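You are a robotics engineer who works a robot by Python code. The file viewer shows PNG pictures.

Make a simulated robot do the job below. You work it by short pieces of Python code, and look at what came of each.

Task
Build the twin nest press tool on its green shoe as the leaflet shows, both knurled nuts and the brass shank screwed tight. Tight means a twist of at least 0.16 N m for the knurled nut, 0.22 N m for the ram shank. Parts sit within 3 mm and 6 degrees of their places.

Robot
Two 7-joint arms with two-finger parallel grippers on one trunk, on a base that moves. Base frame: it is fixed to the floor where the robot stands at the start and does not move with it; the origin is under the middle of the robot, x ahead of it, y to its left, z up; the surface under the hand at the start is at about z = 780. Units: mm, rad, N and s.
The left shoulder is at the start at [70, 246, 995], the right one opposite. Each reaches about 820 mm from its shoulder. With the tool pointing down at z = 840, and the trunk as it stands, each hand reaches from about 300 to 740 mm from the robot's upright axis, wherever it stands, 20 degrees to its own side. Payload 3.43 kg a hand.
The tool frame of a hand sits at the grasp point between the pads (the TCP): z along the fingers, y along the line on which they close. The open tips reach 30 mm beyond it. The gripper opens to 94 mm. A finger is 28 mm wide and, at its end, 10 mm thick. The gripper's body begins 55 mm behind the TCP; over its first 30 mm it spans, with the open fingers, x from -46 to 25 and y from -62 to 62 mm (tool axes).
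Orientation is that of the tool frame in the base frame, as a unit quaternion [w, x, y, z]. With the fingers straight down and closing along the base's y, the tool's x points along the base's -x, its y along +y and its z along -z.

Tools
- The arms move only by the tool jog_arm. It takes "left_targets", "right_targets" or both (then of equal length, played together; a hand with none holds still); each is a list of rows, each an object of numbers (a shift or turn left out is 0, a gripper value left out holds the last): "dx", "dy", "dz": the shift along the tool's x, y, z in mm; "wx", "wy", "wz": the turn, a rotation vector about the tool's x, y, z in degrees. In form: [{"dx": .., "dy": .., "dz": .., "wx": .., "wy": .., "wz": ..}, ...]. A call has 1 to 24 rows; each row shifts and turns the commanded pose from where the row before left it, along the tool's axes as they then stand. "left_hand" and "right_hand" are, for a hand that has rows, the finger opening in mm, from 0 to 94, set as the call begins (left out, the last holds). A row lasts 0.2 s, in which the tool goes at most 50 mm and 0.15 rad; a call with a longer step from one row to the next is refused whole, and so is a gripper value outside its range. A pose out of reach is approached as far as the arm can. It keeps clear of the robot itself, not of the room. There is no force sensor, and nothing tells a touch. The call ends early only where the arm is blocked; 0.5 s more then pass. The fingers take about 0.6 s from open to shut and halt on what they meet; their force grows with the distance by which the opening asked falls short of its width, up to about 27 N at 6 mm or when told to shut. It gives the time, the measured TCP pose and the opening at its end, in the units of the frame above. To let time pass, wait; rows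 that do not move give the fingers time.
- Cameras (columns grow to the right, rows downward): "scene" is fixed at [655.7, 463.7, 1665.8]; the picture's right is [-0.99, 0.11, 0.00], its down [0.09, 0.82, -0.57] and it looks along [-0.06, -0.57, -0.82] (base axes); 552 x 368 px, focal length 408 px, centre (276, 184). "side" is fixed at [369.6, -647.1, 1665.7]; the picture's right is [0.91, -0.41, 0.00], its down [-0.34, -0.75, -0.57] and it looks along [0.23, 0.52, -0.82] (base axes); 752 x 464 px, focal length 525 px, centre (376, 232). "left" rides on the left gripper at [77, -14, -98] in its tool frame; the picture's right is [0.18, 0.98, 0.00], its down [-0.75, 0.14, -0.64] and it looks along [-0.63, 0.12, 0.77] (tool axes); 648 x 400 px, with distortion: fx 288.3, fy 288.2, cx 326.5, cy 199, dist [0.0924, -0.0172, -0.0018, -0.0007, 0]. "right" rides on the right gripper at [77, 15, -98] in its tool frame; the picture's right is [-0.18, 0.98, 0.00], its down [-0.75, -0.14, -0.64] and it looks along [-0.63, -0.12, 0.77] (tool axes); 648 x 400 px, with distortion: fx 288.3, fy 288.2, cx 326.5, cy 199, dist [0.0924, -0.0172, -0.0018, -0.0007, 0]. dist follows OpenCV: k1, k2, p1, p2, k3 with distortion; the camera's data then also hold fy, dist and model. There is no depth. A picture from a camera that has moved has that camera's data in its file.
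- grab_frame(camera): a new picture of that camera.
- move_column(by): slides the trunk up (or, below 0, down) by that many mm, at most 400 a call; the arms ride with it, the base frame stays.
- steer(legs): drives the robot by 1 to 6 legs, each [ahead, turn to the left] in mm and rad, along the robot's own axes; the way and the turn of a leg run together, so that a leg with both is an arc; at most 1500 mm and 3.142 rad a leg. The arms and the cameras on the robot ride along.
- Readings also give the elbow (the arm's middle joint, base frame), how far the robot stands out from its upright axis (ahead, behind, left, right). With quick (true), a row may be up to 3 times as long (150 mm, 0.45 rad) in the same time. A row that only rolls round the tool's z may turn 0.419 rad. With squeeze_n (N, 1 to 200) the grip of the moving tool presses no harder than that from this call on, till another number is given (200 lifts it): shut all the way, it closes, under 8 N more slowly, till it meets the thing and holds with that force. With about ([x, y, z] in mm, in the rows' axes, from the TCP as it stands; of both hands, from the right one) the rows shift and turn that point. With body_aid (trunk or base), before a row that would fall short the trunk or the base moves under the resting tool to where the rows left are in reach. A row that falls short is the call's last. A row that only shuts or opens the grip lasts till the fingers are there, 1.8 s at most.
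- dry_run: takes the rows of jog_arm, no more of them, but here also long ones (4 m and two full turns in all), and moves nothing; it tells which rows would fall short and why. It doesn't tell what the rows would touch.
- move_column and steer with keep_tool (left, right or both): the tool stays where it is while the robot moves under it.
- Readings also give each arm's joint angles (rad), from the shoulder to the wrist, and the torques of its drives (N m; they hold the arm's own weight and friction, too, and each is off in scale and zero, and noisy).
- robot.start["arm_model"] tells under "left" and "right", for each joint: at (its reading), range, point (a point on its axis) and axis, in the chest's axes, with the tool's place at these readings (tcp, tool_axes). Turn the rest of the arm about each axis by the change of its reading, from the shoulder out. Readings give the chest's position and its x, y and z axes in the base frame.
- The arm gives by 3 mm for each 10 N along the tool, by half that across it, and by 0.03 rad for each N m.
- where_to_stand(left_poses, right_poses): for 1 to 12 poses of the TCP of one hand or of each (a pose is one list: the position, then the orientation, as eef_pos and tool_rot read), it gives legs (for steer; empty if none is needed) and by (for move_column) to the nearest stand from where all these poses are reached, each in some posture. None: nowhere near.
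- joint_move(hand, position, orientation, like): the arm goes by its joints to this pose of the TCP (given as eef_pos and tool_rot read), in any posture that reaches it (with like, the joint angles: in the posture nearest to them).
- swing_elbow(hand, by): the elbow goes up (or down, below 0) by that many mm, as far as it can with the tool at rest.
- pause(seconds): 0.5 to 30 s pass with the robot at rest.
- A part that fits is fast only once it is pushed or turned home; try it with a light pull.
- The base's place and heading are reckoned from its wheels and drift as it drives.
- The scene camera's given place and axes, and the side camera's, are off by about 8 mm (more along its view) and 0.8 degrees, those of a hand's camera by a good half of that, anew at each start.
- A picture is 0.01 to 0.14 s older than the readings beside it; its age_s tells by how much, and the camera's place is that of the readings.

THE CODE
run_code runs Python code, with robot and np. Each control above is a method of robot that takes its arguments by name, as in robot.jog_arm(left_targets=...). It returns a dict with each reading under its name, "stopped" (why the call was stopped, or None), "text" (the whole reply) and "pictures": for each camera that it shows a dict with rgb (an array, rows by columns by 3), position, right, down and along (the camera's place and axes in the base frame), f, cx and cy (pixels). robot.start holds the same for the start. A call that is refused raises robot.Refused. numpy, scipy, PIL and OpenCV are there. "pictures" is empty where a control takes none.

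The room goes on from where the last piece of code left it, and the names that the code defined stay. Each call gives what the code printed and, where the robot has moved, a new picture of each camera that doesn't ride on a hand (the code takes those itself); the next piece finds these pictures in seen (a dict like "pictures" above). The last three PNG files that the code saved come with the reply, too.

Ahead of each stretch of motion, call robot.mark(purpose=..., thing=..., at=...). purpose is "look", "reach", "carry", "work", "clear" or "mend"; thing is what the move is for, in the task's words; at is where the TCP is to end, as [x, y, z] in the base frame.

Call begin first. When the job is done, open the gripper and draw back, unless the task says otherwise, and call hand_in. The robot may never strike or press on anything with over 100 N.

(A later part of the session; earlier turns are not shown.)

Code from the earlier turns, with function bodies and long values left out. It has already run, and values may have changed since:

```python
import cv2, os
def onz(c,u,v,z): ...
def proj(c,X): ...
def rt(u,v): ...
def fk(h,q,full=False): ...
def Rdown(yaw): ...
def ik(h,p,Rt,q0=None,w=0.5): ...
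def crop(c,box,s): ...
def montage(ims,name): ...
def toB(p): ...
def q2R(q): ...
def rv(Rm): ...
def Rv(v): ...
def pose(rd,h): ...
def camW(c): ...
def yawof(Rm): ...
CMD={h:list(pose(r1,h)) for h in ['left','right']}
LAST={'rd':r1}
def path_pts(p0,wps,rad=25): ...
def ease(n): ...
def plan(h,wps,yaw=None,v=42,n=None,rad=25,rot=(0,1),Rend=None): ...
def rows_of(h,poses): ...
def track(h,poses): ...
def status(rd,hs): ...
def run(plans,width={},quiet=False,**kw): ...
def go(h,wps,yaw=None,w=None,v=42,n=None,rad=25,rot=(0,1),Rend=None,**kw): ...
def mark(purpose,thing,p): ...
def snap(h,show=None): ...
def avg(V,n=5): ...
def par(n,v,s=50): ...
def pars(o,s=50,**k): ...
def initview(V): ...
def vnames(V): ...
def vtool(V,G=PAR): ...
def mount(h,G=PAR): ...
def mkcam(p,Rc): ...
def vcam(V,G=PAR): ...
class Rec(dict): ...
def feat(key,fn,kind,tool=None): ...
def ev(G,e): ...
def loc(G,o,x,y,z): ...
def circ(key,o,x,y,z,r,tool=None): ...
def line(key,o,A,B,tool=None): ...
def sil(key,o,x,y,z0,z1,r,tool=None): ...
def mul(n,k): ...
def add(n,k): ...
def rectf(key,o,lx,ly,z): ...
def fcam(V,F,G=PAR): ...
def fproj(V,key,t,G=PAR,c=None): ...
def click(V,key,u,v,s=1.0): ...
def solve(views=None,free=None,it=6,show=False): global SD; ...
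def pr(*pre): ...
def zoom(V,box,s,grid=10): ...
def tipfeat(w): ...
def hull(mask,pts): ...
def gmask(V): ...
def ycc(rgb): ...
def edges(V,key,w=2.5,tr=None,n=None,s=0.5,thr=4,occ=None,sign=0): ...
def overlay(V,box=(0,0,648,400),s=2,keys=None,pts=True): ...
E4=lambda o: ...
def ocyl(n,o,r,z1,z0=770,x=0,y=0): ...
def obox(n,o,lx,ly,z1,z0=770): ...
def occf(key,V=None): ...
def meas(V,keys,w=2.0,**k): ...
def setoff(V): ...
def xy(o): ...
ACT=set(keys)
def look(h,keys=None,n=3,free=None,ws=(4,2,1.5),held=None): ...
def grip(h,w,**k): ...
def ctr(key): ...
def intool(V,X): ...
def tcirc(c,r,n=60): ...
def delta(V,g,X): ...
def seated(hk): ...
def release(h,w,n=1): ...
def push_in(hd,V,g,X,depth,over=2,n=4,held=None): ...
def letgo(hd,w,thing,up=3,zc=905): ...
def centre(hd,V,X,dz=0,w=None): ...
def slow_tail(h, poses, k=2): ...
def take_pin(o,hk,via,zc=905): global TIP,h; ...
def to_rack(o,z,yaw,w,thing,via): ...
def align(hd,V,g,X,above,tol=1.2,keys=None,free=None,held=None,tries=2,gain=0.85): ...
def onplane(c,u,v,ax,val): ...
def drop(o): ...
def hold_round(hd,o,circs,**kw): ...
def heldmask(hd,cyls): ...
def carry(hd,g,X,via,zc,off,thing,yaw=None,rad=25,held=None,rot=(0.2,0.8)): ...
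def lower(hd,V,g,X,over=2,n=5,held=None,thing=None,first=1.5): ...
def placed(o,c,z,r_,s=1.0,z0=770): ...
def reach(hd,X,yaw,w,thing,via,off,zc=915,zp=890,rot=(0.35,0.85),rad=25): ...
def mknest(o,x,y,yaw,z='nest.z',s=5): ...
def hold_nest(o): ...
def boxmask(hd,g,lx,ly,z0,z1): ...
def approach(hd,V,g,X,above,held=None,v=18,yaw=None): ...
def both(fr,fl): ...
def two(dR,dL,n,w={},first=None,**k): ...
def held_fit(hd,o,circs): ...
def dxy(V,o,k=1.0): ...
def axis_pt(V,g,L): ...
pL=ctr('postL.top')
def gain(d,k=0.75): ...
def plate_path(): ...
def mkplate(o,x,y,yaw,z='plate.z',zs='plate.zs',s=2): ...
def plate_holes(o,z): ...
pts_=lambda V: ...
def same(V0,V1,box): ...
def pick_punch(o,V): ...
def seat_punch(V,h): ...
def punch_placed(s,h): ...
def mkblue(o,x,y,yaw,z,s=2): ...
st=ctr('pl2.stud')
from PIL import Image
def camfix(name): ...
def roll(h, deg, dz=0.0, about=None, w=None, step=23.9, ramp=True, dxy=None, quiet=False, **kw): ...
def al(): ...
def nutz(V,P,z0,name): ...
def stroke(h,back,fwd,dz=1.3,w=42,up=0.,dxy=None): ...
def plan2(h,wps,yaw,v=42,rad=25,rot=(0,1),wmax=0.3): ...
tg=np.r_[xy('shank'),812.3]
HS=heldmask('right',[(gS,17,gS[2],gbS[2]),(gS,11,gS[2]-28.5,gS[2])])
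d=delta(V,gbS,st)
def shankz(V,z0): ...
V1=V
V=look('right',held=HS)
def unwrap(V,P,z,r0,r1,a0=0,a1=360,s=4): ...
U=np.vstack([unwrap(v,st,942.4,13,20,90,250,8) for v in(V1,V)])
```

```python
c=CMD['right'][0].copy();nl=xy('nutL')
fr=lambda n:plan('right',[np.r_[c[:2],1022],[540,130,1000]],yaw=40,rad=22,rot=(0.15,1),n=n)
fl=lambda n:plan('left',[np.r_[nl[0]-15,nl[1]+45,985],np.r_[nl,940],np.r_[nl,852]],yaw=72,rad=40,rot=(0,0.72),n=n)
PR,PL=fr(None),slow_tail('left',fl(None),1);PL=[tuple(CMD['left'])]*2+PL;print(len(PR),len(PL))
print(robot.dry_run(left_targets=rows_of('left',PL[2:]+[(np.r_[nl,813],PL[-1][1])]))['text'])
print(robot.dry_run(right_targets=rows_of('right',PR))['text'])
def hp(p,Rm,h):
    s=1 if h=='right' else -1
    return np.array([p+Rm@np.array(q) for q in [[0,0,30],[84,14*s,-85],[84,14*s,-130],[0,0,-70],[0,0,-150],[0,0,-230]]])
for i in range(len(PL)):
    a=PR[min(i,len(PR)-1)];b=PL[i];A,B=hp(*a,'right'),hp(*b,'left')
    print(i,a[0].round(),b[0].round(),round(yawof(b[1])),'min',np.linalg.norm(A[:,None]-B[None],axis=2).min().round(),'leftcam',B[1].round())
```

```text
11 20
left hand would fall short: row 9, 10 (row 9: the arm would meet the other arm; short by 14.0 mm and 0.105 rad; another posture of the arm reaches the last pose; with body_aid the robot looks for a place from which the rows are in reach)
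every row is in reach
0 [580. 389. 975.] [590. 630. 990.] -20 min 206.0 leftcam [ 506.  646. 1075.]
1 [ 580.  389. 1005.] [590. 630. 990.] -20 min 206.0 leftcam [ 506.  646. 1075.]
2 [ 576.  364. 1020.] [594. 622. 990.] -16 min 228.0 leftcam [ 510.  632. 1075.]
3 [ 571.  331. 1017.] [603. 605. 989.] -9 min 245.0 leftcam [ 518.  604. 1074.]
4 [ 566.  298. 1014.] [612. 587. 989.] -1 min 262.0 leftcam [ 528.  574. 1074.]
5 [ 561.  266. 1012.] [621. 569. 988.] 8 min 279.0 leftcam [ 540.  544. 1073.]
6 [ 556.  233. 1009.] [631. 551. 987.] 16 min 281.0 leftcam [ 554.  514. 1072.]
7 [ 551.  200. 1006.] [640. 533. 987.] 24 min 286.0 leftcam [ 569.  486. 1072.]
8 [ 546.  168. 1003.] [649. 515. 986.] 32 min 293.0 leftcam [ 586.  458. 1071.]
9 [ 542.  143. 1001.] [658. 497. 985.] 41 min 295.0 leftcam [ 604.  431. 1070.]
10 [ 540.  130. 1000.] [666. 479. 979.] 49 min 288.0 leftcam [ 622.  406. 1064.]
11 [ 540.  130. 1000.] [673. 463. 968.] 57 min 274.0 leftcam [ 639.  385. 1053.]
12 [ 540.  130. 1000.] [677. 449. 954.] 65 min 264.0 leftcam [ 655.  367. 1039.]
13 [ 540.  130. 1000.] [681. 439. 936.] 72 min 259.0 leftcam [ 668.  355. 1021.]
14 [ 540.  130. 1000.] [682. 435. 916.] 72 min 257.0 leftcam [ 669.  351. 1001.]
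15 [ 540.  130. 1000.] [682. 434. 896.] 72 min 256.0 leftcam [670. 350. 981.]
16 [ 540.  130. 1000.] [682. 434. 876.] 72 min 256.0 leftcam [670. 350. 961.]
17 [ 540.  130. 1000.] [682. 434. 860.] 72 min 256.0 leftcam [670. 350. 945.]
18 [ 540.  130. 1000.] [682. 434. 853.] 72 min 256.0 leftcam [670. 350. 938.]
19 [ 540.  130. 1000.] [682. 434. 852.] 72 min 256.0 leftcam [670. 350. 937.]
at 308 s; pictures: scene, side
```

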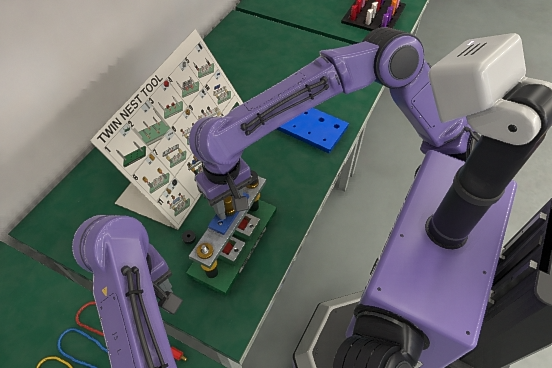

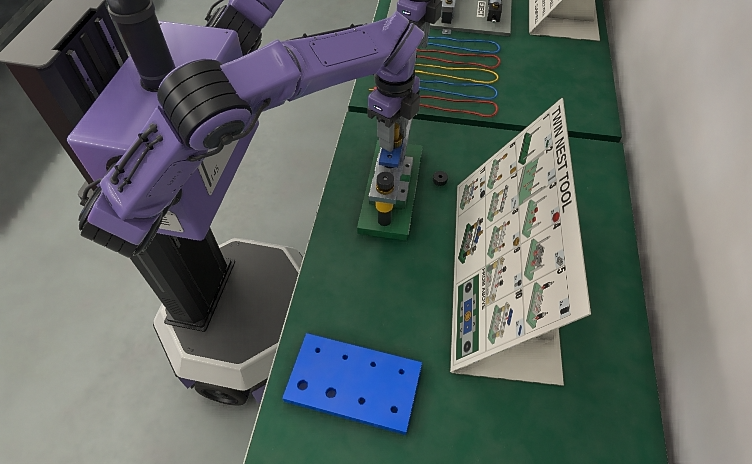

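```python
fr=lambda n:plan('right',[np.r_[c[:2],1032],[540,130,1005]],yaw=40,rad=22,rot=(0.2,1),n=n)
PR=fr(None);PRp=PR+[PR[-1]]*(len(PL)+1-len(PR))
r=robot.dry_run(right_targets=rows_of('right',PRp),left_targets=rows_of('left',PL+[(np.r_[nl,813],PL[-1][1])]))['text'];print(r)
assert 'short' not in r
mark('clear','ram shank',[540,130,1005])
rd=grip('right',52,quiet=True);print(rd['right_width'],rd['right_joint torques'][6])
V=look('right',held=HS);shankz(V,942);Vs=V
placed('shankS',st[:2],971,11,s=0.3,z0=927);ACT.discard('shankS');ocyl('shankS.f','shankS',17,942.5,927)
mark('reach','knurled nut',np.r_[nl,852])
run({'right':PR,'left':PL},{'left':44})
VL=look('left');print(intool(VL,np.r_[nl,797.7]));overlay(VL).save('o.png');al()
VR=look('right');overlay(VR).save('r.png')
```

```text
every row is in reach
51.9 0.04
n 447 median|r| 0.271 rms 0.602
view 155 tool [580.57 388.83 960.4 ] off [ 0.7  -0.08  0.43] rot err [ 0.1  -0.16  0.22] a [-0.82  0.07  0.2 ] b [ 0.55 -0.63 -0.45]
flange top z 942.58 bottom 928.18 [581.3 390.6]
t=312.7 right cmd [ 540.  130. 1005.] yaw 40.0 err [ 0.95 -1.65 -1.4 ] rot [ 0.07 -0.09 -0.17] w 51.9 q7 0.848 tq [11.68, -4.27, 6.35, -5.16, 0.04, 0.06, 0.02] stop None
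t=312.7 left cmd [682.25 434.34 852.  ] yaw 72.0 err [-0.62  1.19  2.1 ] rot [ 0.11 -0.23  0.13] w 44.2 q7 2.45 tq [17.53, 0.28, 6.32, -3.79, -0.12, -0.14, 0.1] stop None
n 295 median|r| 0.171 rms 0.38
view 156 tool [682.37 435.51 853.62] off [0.13 1.17 1.62] rot err [ 0.21 -0.3   0.1 ] a [-0.75  0.02  0.48] b [-1.28 -0.31 -0.09]
[ 1.43 -0.02 55.91]
['left_joint angles: [2.232, 0.344, 0.784, 1.503, -0.464, -1.407, 2.45]', 'left_elbow: [729.0, 285.3, 1148.8]', 'right_joint angles: [2.552, 0.834, 1.04, 1.929, -0.271, -1.962, 0.848]', 'right_elbow: [195.1, -276.1, 1166.2]', "left joints allow a turn about the tool's z of: [6.283, -1.222]", "right joints allow a turn about the tool's z of: [2.618, -4.712]"]
n 316 median|r| 0.177 rms 0.544
view 157 tool [ 543.11  128.52 1004.69] off [ 3.11 -1.48 -0.31] rot err [ 0.04 -0.08 -0.16] a [-2.15 -0.17 -1.09] b [ 0.78 -0.03  0.51]
at 313 s; pictures: scene, side, o.png, r.png
```

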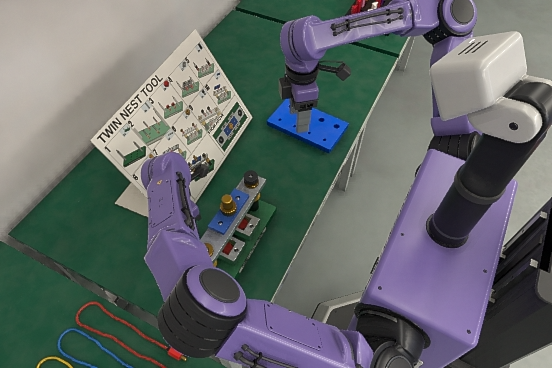

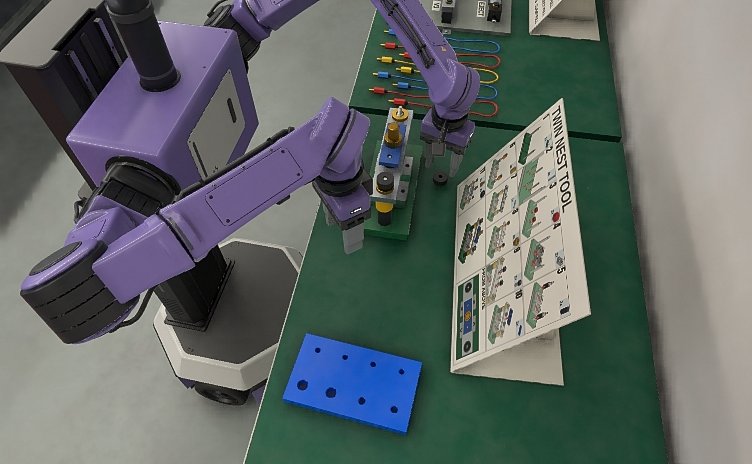

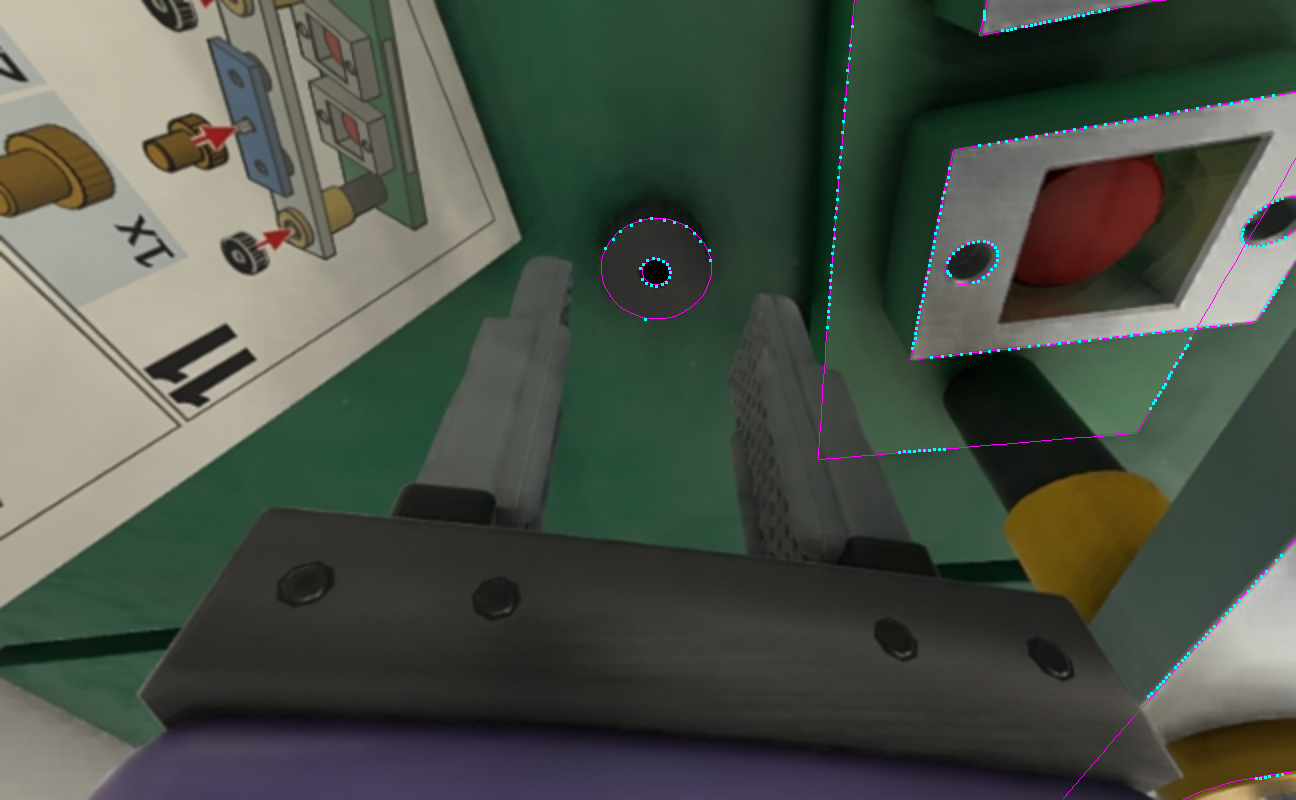

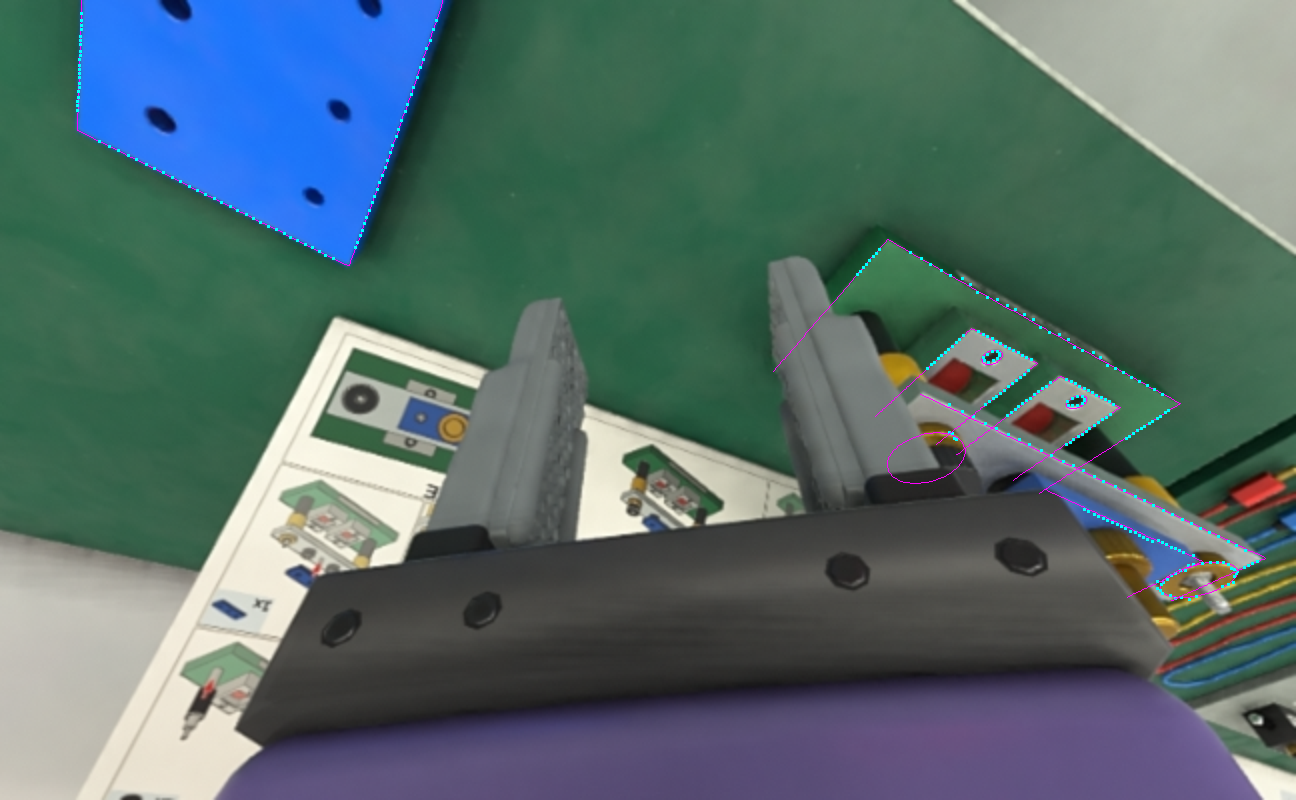

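```python
print('leaflet corner',onz(vcam(VL),(260.2,119.3),781))
tg=np.r_[nl,813.0];mark('reach','knurled nut',tg)
d=tg-vtool(VL)[0]
run({'left':slow_tail('left',plan('left',[CMD['left'][0]+[0.8*d[0],0.8*d[1],-8],CMD['left'][0]+gain(d,0.8)],n=3,rad=2),1)})
V=look('left');print(intool(V,np.r_[nl,797.7]))
overlay(V,(200,80,440,300),4).save('r.png')
```

```text
Traceback (most recent call last):
  File "code116", line 1, in <module>
    print('leaflet corner',onz(vcam(VL),(260.2,119.3),781))
                           ~~~^^^^^^^^^^^^^^^^^^^^^^^^^^^^
TypeError: onz() missing 1 required positional argument: 'z'
at 313 s; pictures: none, as the robot has not moved
```

```python
lc=onz(vcam(VL),260.2,119.3,781);print('leaflet corner',lc)
assert np.linalg.norm(np.ravel(lc)[:2]-nl)>39
tg=np.r_[nl,813.0];mark('reach','knurled nut',tg)
d=tg-vtool(VL)[0]
run({'left':slow_tail('left',plan('left',[CMD['left'][0]+[0.8*d[0],0.8*d[1],-8],CMD['left'][0]+gain(d,0.8)],n=3,rad=2),1)})
V=look('left');print(intool(V,np.r_[nl,797.7]))
overlay(V,(200,80,440,300),4).save('r.png')
```

```text
leaflet corner [723.28 427.31 781.  ]
t=313.8 left cmd [682.15 433.4  811.38] yaw 72.0 err [-0.17 -0.53  2.52] rot [ 0.18 -0.14  0.13] w 44.2 q7 2.449 tq [16.76, 0.24, 6.98, -4.61, -0.16, -0.11, 0.16] stop None
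n 252 median|r| 0.139 rms 0.371
view 158 tool [681.67 433.25 812.6 ] off [-0.48 -0.15  1.22] rot err [ 0.37 -0.13  0.08] a [ 0.31 -0.38  1.3 ] b [-0.7  -1.02 -0.38]
[-1.11 -0.21 14.91]
at 314 s; pictures: scene, side, r.png
```

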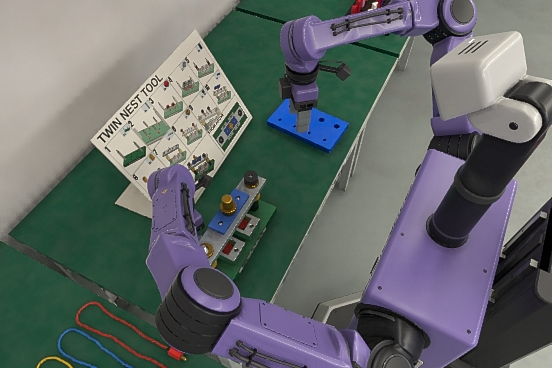

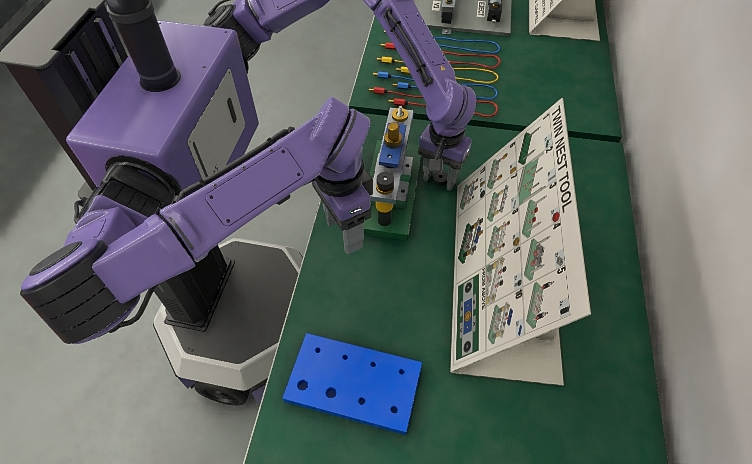

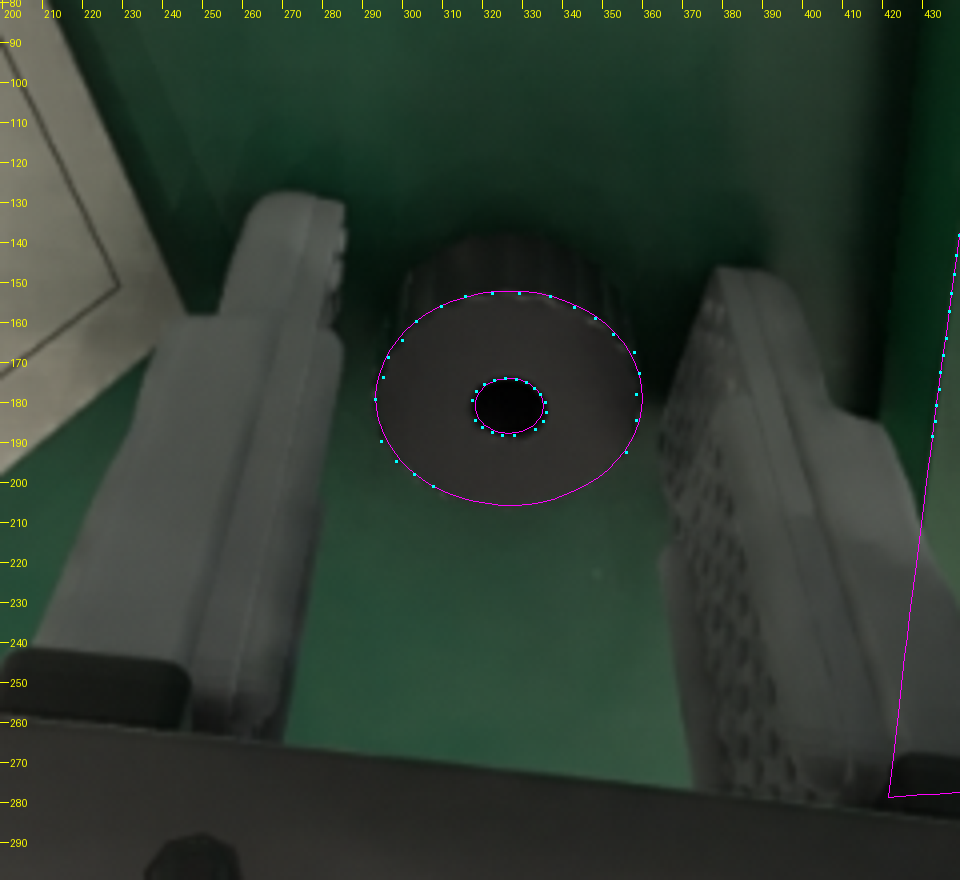

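```python
V,gN2=hold_round('left','nutL',[('nut.z','nut.r'),('nut.z','nut.rh')]);Vg=V
assert 29<V['rd']['left_width']<33
gb2=axis_pt(V,gN2,18.6);print(gb2)
HL=heldmask('left',[(gN2,16,gN2[2],gb2[2])])
V=carry('left',gb2,pL+[0,0,4],[],984,np.array([0,0.3,1.3]),'knurled nut',yaw=75,rad=30,held=HL)
overlay(V).save('o.png');montage([zoom(Vg,(260,90,400,220),6),zoom(V,(260,90,400,220),6)],'r.png');al()
```

```text
n 259 median|r| 0.148 rms 0.355
view 159 tool [682.14 433.58 812.78] off [-0.01  0.18  1.4 ] rot err [ 0.31 -0.23  0.14] a [ 0.25 -0.43  1.12] b [-0.83 -1.07 -0.58]
grip [-0.87  0.27 15.05] shifted [-0.04  0.24] w 31.1
[-0.75  0.31 33.65]
t=316.9 left cmd [580.76 487.93 966.89] yaw 75.0 err [-1.13  0.15  1.81] rot [-0.16 -0.03 -0.04] w 31.1 q7 2.63 tq [12.62, -2.63, 6.67, -4.9, -0.11, -0.05, 0.15] stop None
n 252 median|r| 0.255 rms 0.437
view 160 tool [579.78 488.13 968.96] off [-0.97  0.2   2.07] rot err [-0.14 -0.22 -0.02] a [-0.16 -0.05 -0.26] b [-0.43 -1.4  -2.21]
to place [ 0.85  0.18 -0.77]
['left_joint angles: [2.672, 0.613, 0.749, 1.881, -0.284, -1.628, 2.63]', 'left_elbow: [686.0, 403.4, 1205.3]', 'right_joint angles: [2.552, 0.834, 1.04, 1.929, -0.271, -1.962, 0.848]', 'right_elbow: [195.1, -276.1, 1166.2]', "left joints allow a turn about the tool's z of: [6.283, -0.873]"]
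at 317 s; pictures: scene, side, o.png, r.png
```

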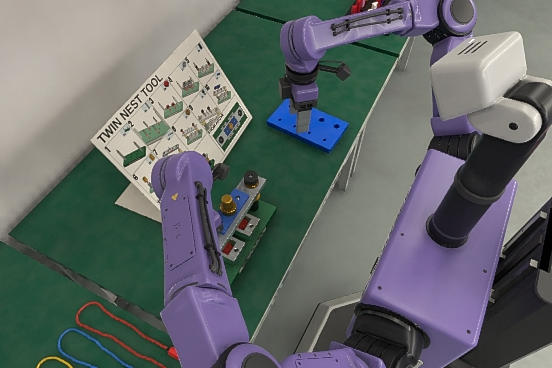

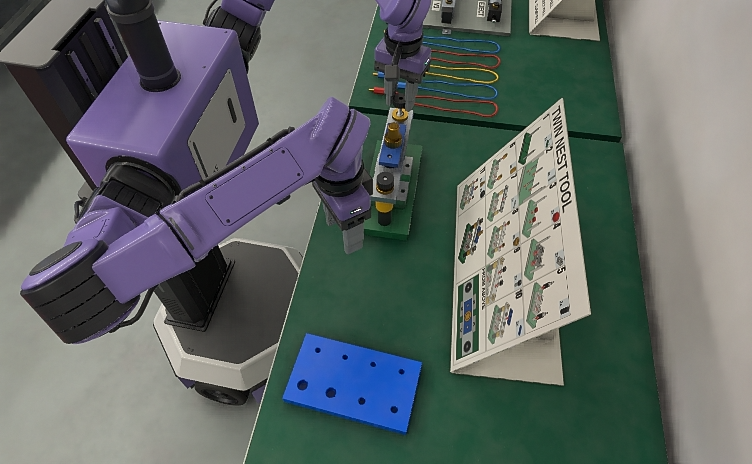

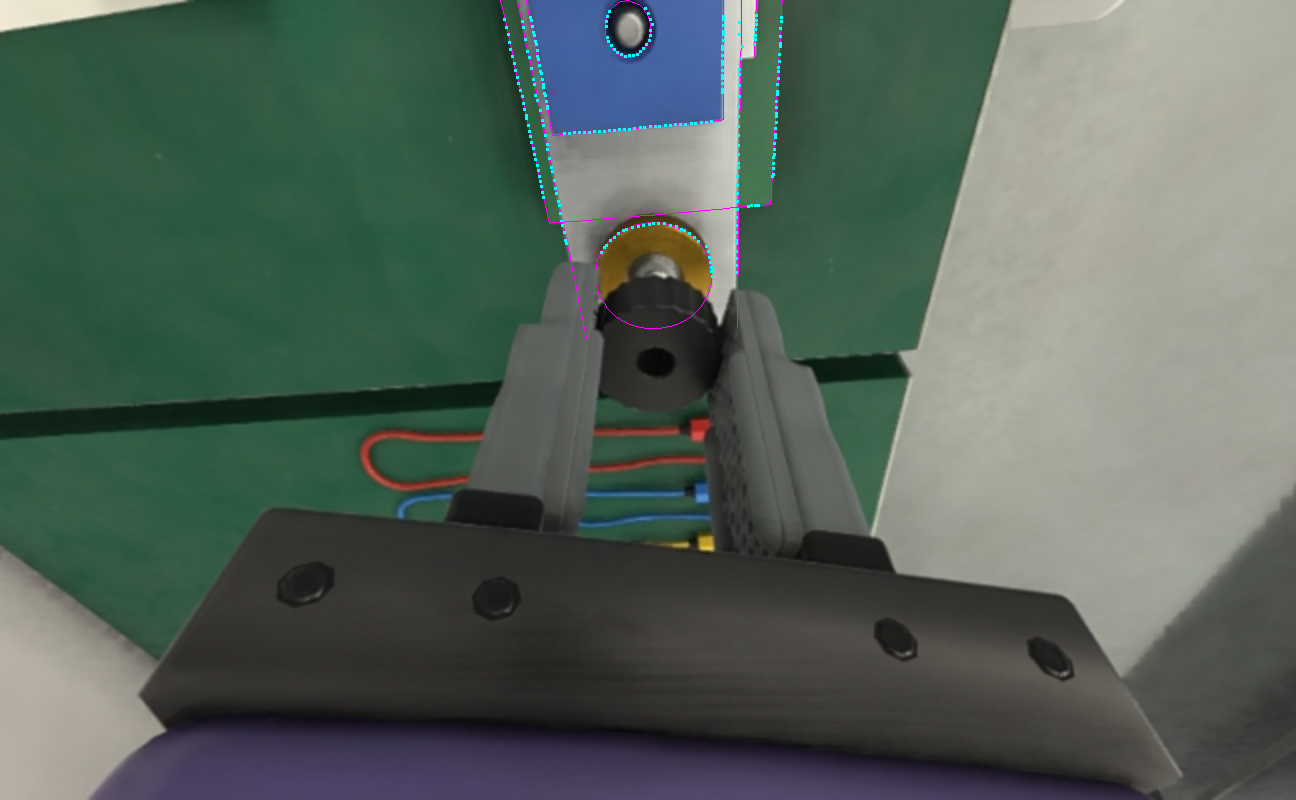

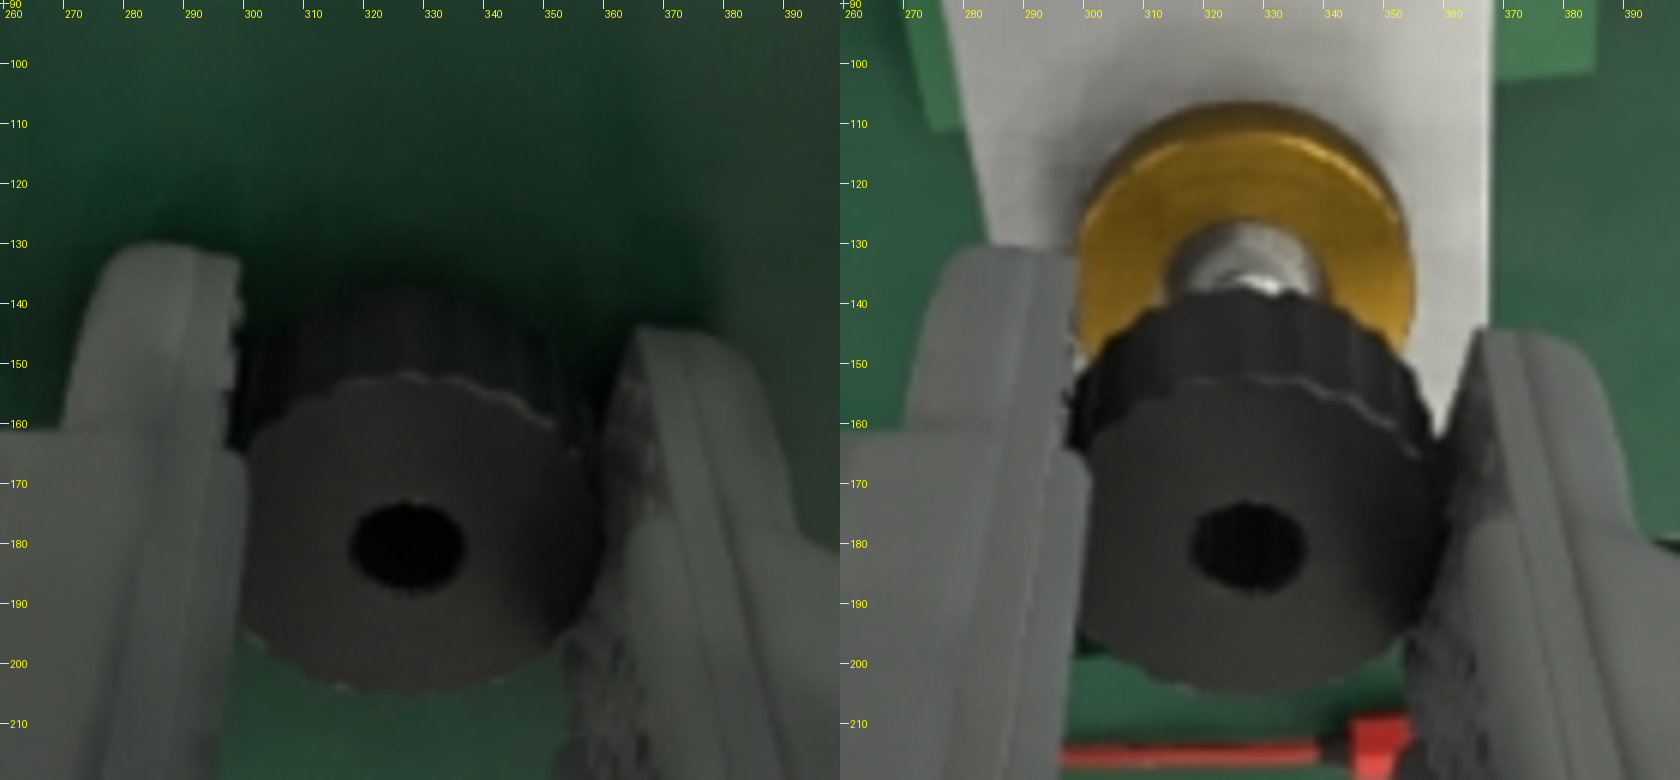

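```python
Vh=V
d=delta(V,gb2,pL);c=CMD['left'][0];mark('work','knurled nut',c+[0,0,-17])
go('left',[c+[0.7*d[0],0.7*d[1],-2],c+[0.7*d[0],0.7*d[1],-17.3]],n=6,rad=1)
V=look('left',held=HL);print('nut bottom',vtool(V)[0]+vtool(V)[1]@gb2, 'slip',same(Vh,V,(304,160,352,205)))
montage([zoom(Vh,(260,90,400,220),6),zoom(V,(260,90,400,220),6)],'r.png')
print(robot.dry_run(left_targets=[dict(wz=355/15)]*15)['text'])
```

```text
t=318.2 left cmd [581.35 488.06 949.59] yaw 75.0 err [-1.95 -0.01  3.01] rot [-0.03  0.16 -0.04] w 31.1 q7 2.63 tq [11.45, -3.48, 6.18, -5.89, -0.57, 0.25, 0.06] stop None
n 262 median|r| 0.249 rms 0.441
view 161 tool [579.8  488.6  952.87] off [-1.54  0.54  3.28] rot err [-0.12 -0.16 -0.01] a [-0.4  -0.55 -0.27] b [ 1.36 -1.05 -0.41]
nut bottom [579.79 489.34 919.22] slip [0.07 0.44]
every row is in reach
at 318 s; pictures: scene, side, r.png
```

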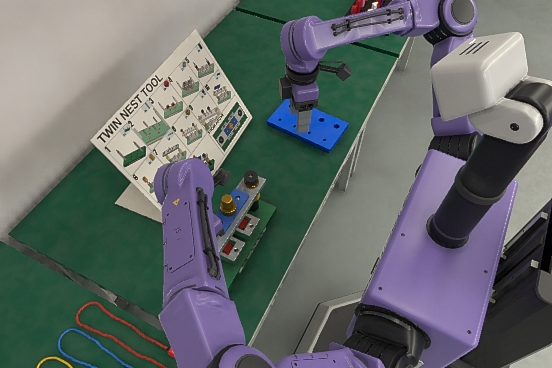

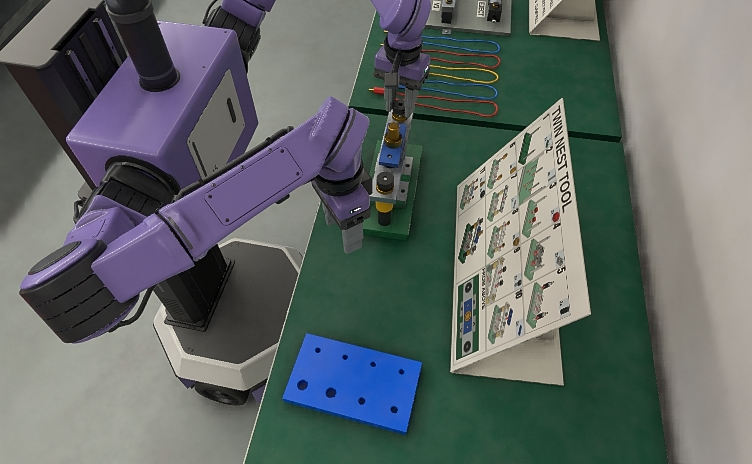

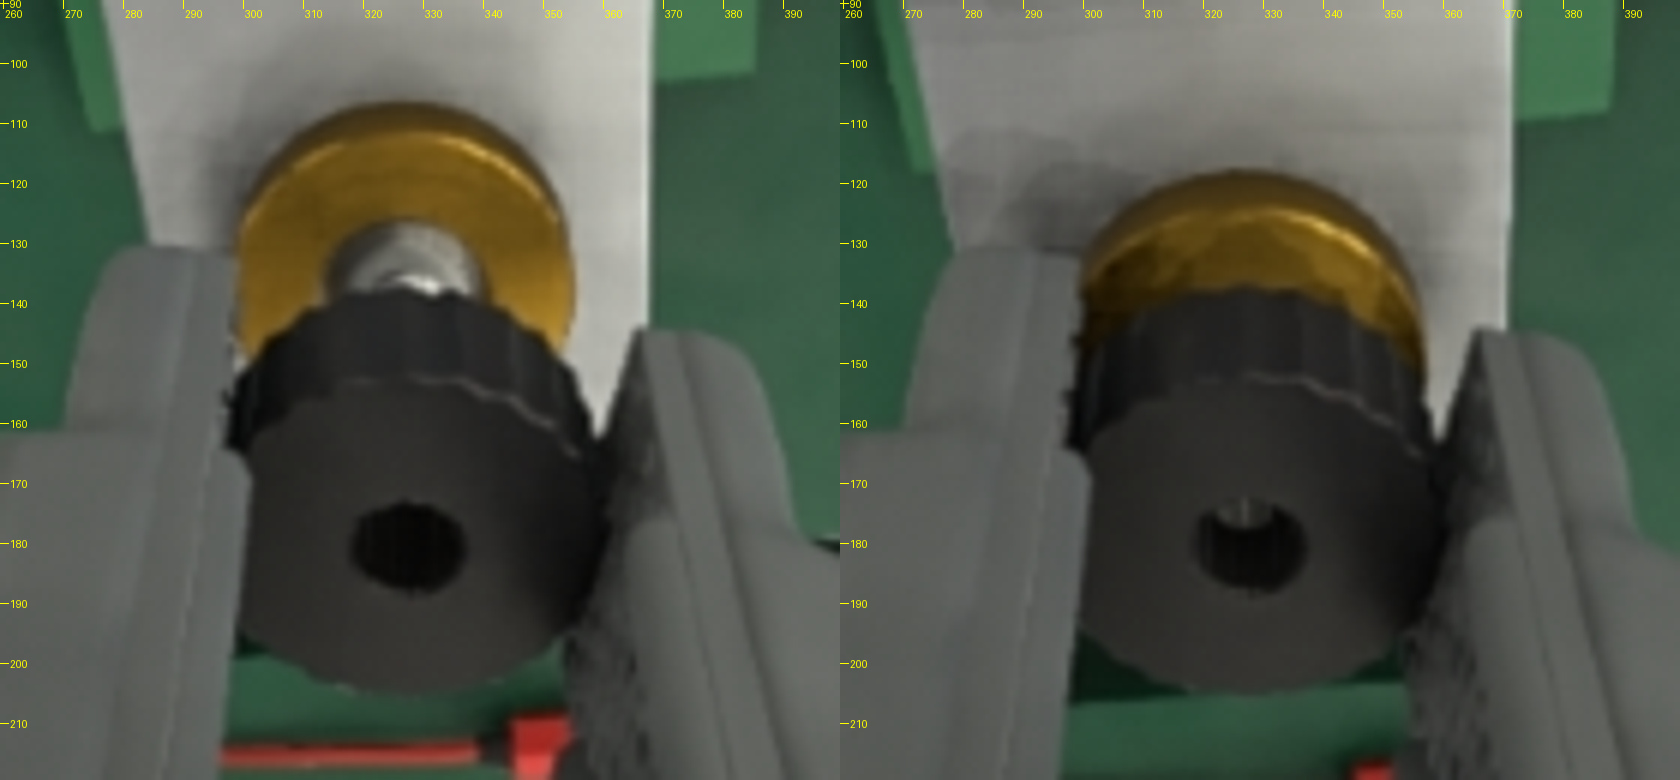

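```python
V1=V
roll('left',355,dz=1.6,about=[-0.65,0.15,25],dxy=[-0.2,0])
V=look('left',held=HL);print('nut bottom',vtool(V)[0]+vtool(V)[1]@gb2,'stud in tool',intool(V,pL));nutz(V,pL,936.3,'n%d'%V['id'])
montage([zoom(V1,(260,90,400,220),6),zoom(V,(260,90,400,220),6)],'r.png');al()
```

```text
t=321.8 left cmd [581.21 488.06 947.99] yaw -280.0 err [-0.99  1.63  3.81] rot [ 0.19 -0.12  0.51] w 31.0 q7 -2.625 tq [12.69, -1.29, 6.82, 0.05, 0.08, -0.18, 0.13] stop None
n 250 median|r| 0.211 rms 0.411
view 162 tool [579.77 488.56 951.33] off [-1.43  0.5   3.34] rot err [ 0.18 -0.35  0.53] a [0.45 1.14 0.47] b [-0.62 -1.58 -1.48]
nut bottom [579.8  489.46 917.68] stud in tool [-0.53 -0.67 20.79]
top z 936.97 xy [580.26 489.06]
['left_joint angles: [1.571, 0.798, 2.009, 1.902, -0.333, -2.63, -2.625]', 'left_elbow: [780.1, 382.4, 1002.4]', 'right_joint angles: [2.56, 0.829, 1.04, 1.92, -0.257, -1.974, 0.85]', 'right_elbow: [193.3, -275.7, 1161.2]', "left joints allow a turn about the tool's z of: [0.524, -6.283]"]
at 322 s; pictures: scene, side, r.png
```

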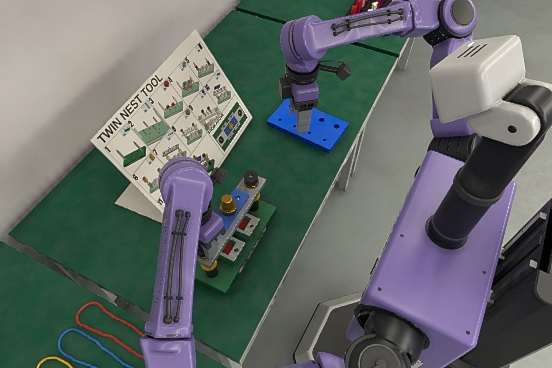

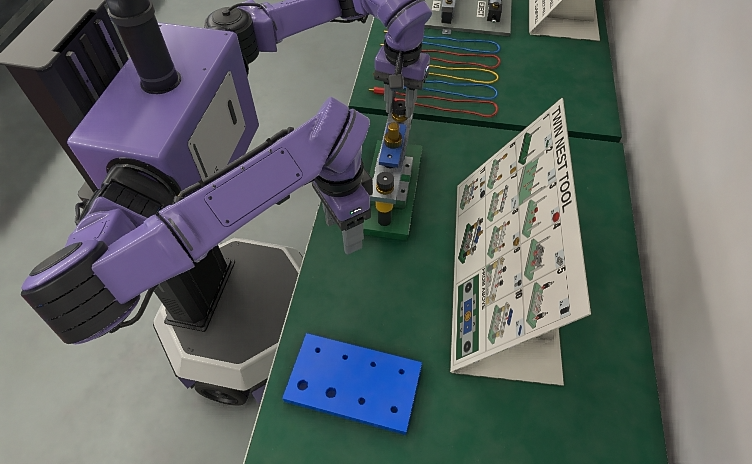

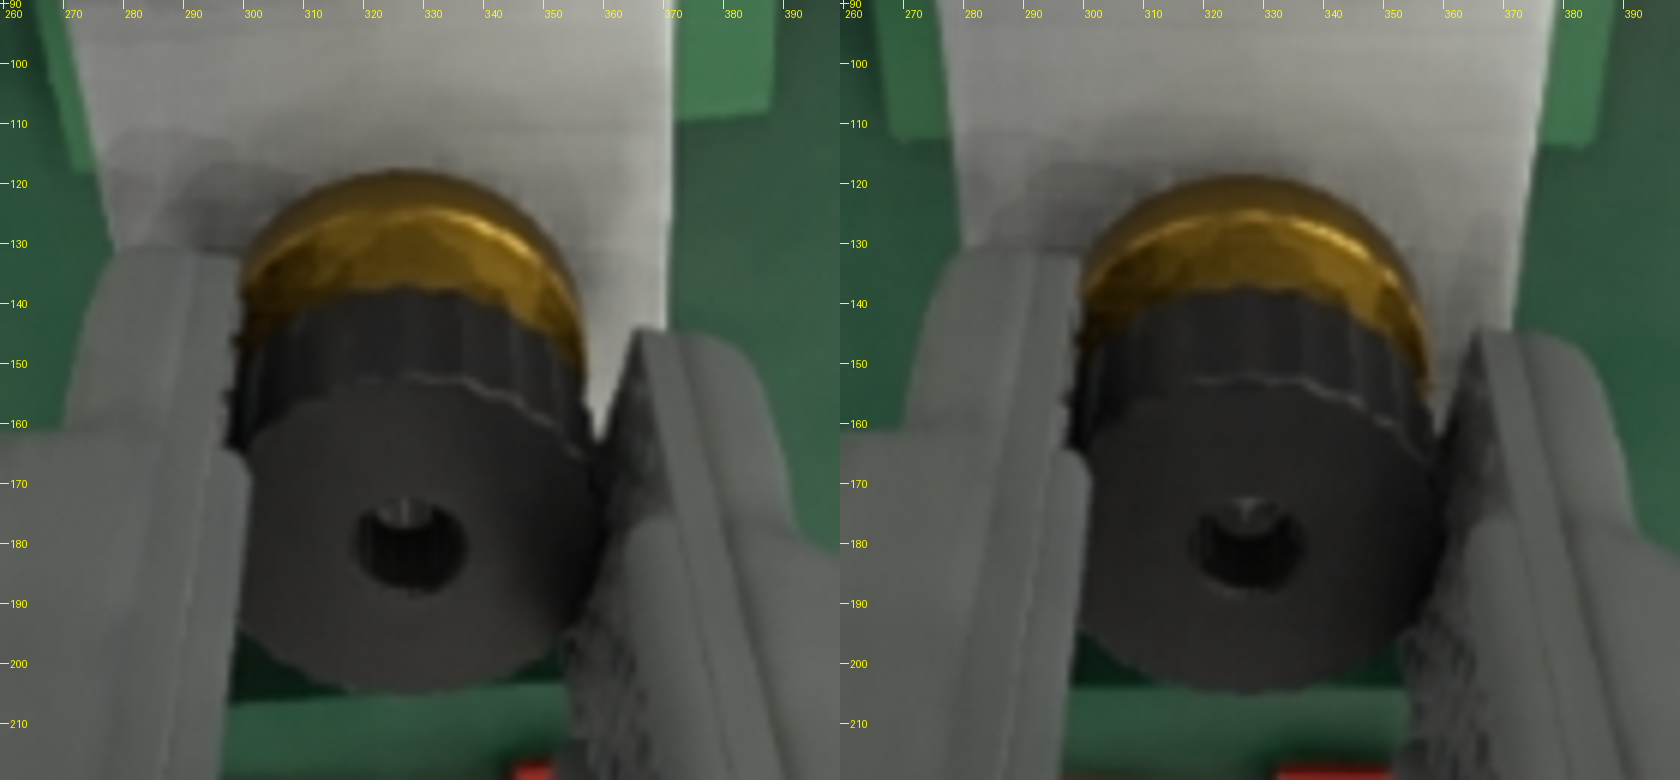

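```python
V1=V
stroke('left',355,355,dz=-0.4,w=42,up=1.8,dxy=[0,0.6])
V=look('left',held=HL);print('stud in tool',intool(V,pL));z2=nutz(V,pL,935.6,'n%d'%V['id']);V2=V
if abs(LAST['rd']['left_joint torques'][6]-0.1)<0.15 and 934.6<z2<936.5:
    stroke('left',355,355,dz=1.25,w=42)
    V=look('left',held=HL);print('stud in tool',intool(V,pL));nutz(V,pL,934.3,'n%d'%V['id'])
montage([zoom(v,(280,100,380,220),5) for v in(V1,V2,V)],'r.png')
```

```text
grip width 31.3
t=331.3 left cmd [581.21 488.66 948.39] yaw -280.0 err [-0.48  0.29 -0.09] rot [ 0.23 -0.28 -0.1 ] w 31.3 q7 -2.639 tq [14.78, -1.24, 9.14, -1.48, -0.3, -0.38, 0.1] stop None
n 252 median|r| 0.24 rms 0.426
view 163 tool [579.91 488.96 948.58] off [-1.3   0.3   0.19] rot err [ 0.2  -0.44 -0.01] a [ 0.82 -0.01 -0.28] b [ 1.18 -1.44  0.16]
stud in tool [-0.12 -0.59 18.04]
top z 935.85 xy [580.54 488.97]
grip width 30.9
t=340.9 left cmd [581.21 488.66 947.14] yaw -280.0 err [-1.09 -0.24  1.26] rot [ 0.1  -0.06  0.15] w 30.2 q7 -2.658 tq [15.47, -1.73, 9.27, -1.39, -0.39, -0.2, 0.07] stop None
n 246 median|r| 0.217 rms 0.389
view 164 tool [580.   489.65 947.1 ] off [-1.21  0.99 -0.04] rot err [ 0.11 -0.36  0.25] a [ 0.13 -1.23  1.3 ] b [ 0.63 -1.19 -0.64]
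stud in tool [ 0.54 -0.65 16.56]
top z 934.97 xy [580.18 488.92]
at 341 s; pictures: scene, side, r.png
```

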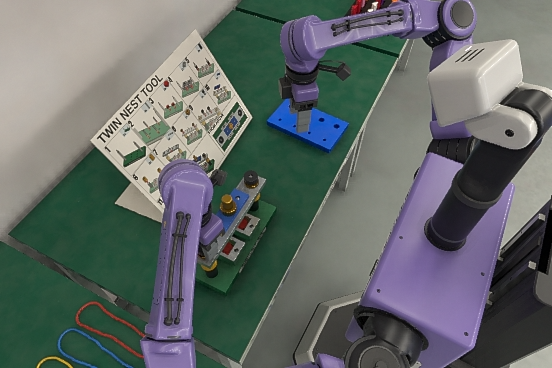

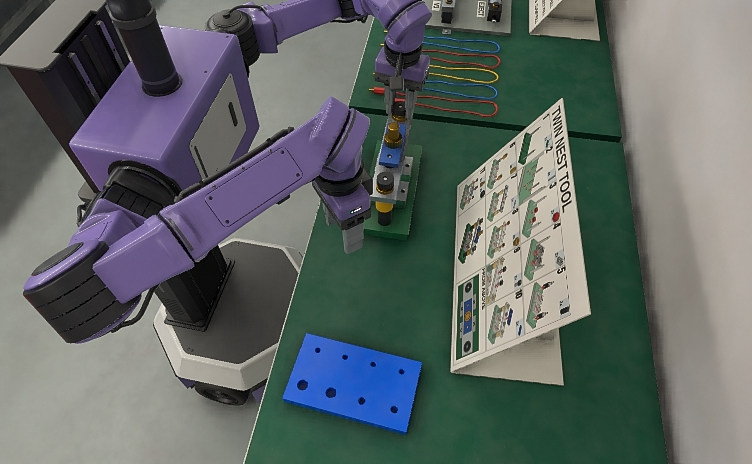

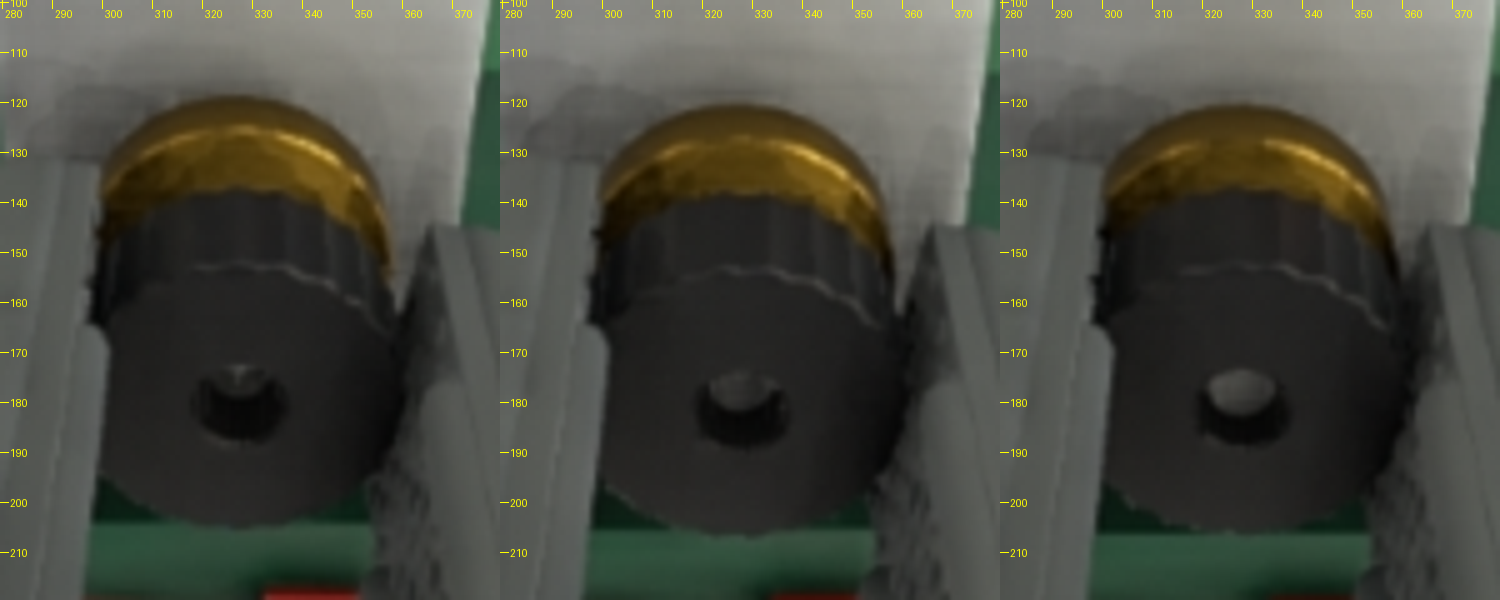

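```python
V1=V
stroke('left',355,355,dz=0.8,w=42,up=0.4)
V=look('left',held=HL);print('stud in tool',intool(V,pL));nutz(V,pL,933.6,'n%d'%V['id'])
montage([zoom(v,(260,90,400,220),6) for v in(V1,V)],'r.png')
```

```text
grip width 30.7
t=349.8 left cmd [581.21 488.66 946.34] yaw -280.0 err [-0.69 -0.82  1.56] rot [-0.03 -0.25 -0.1 ] w 30.5 q7 -2.663 tq [14.21, -0.31, 8.33, -0.88, 0.01, -0.52, 0.05] stop None
n 236 median|r| 0.188 rms 0.439
view 165 tool [579.77 488.4  946.71] off [-1.43 -0.26  0.37] rot err [-0.02 -0.44  0.03] a [ 0.74 -0.56  1.19] b [ 1.83 -0.66 -0.56]
stud in tool [-0.76 -0.63 16.18]
top z 933.84 xy [580.29 488.97]
at 350 s; pictures: scene, side, r.png
```

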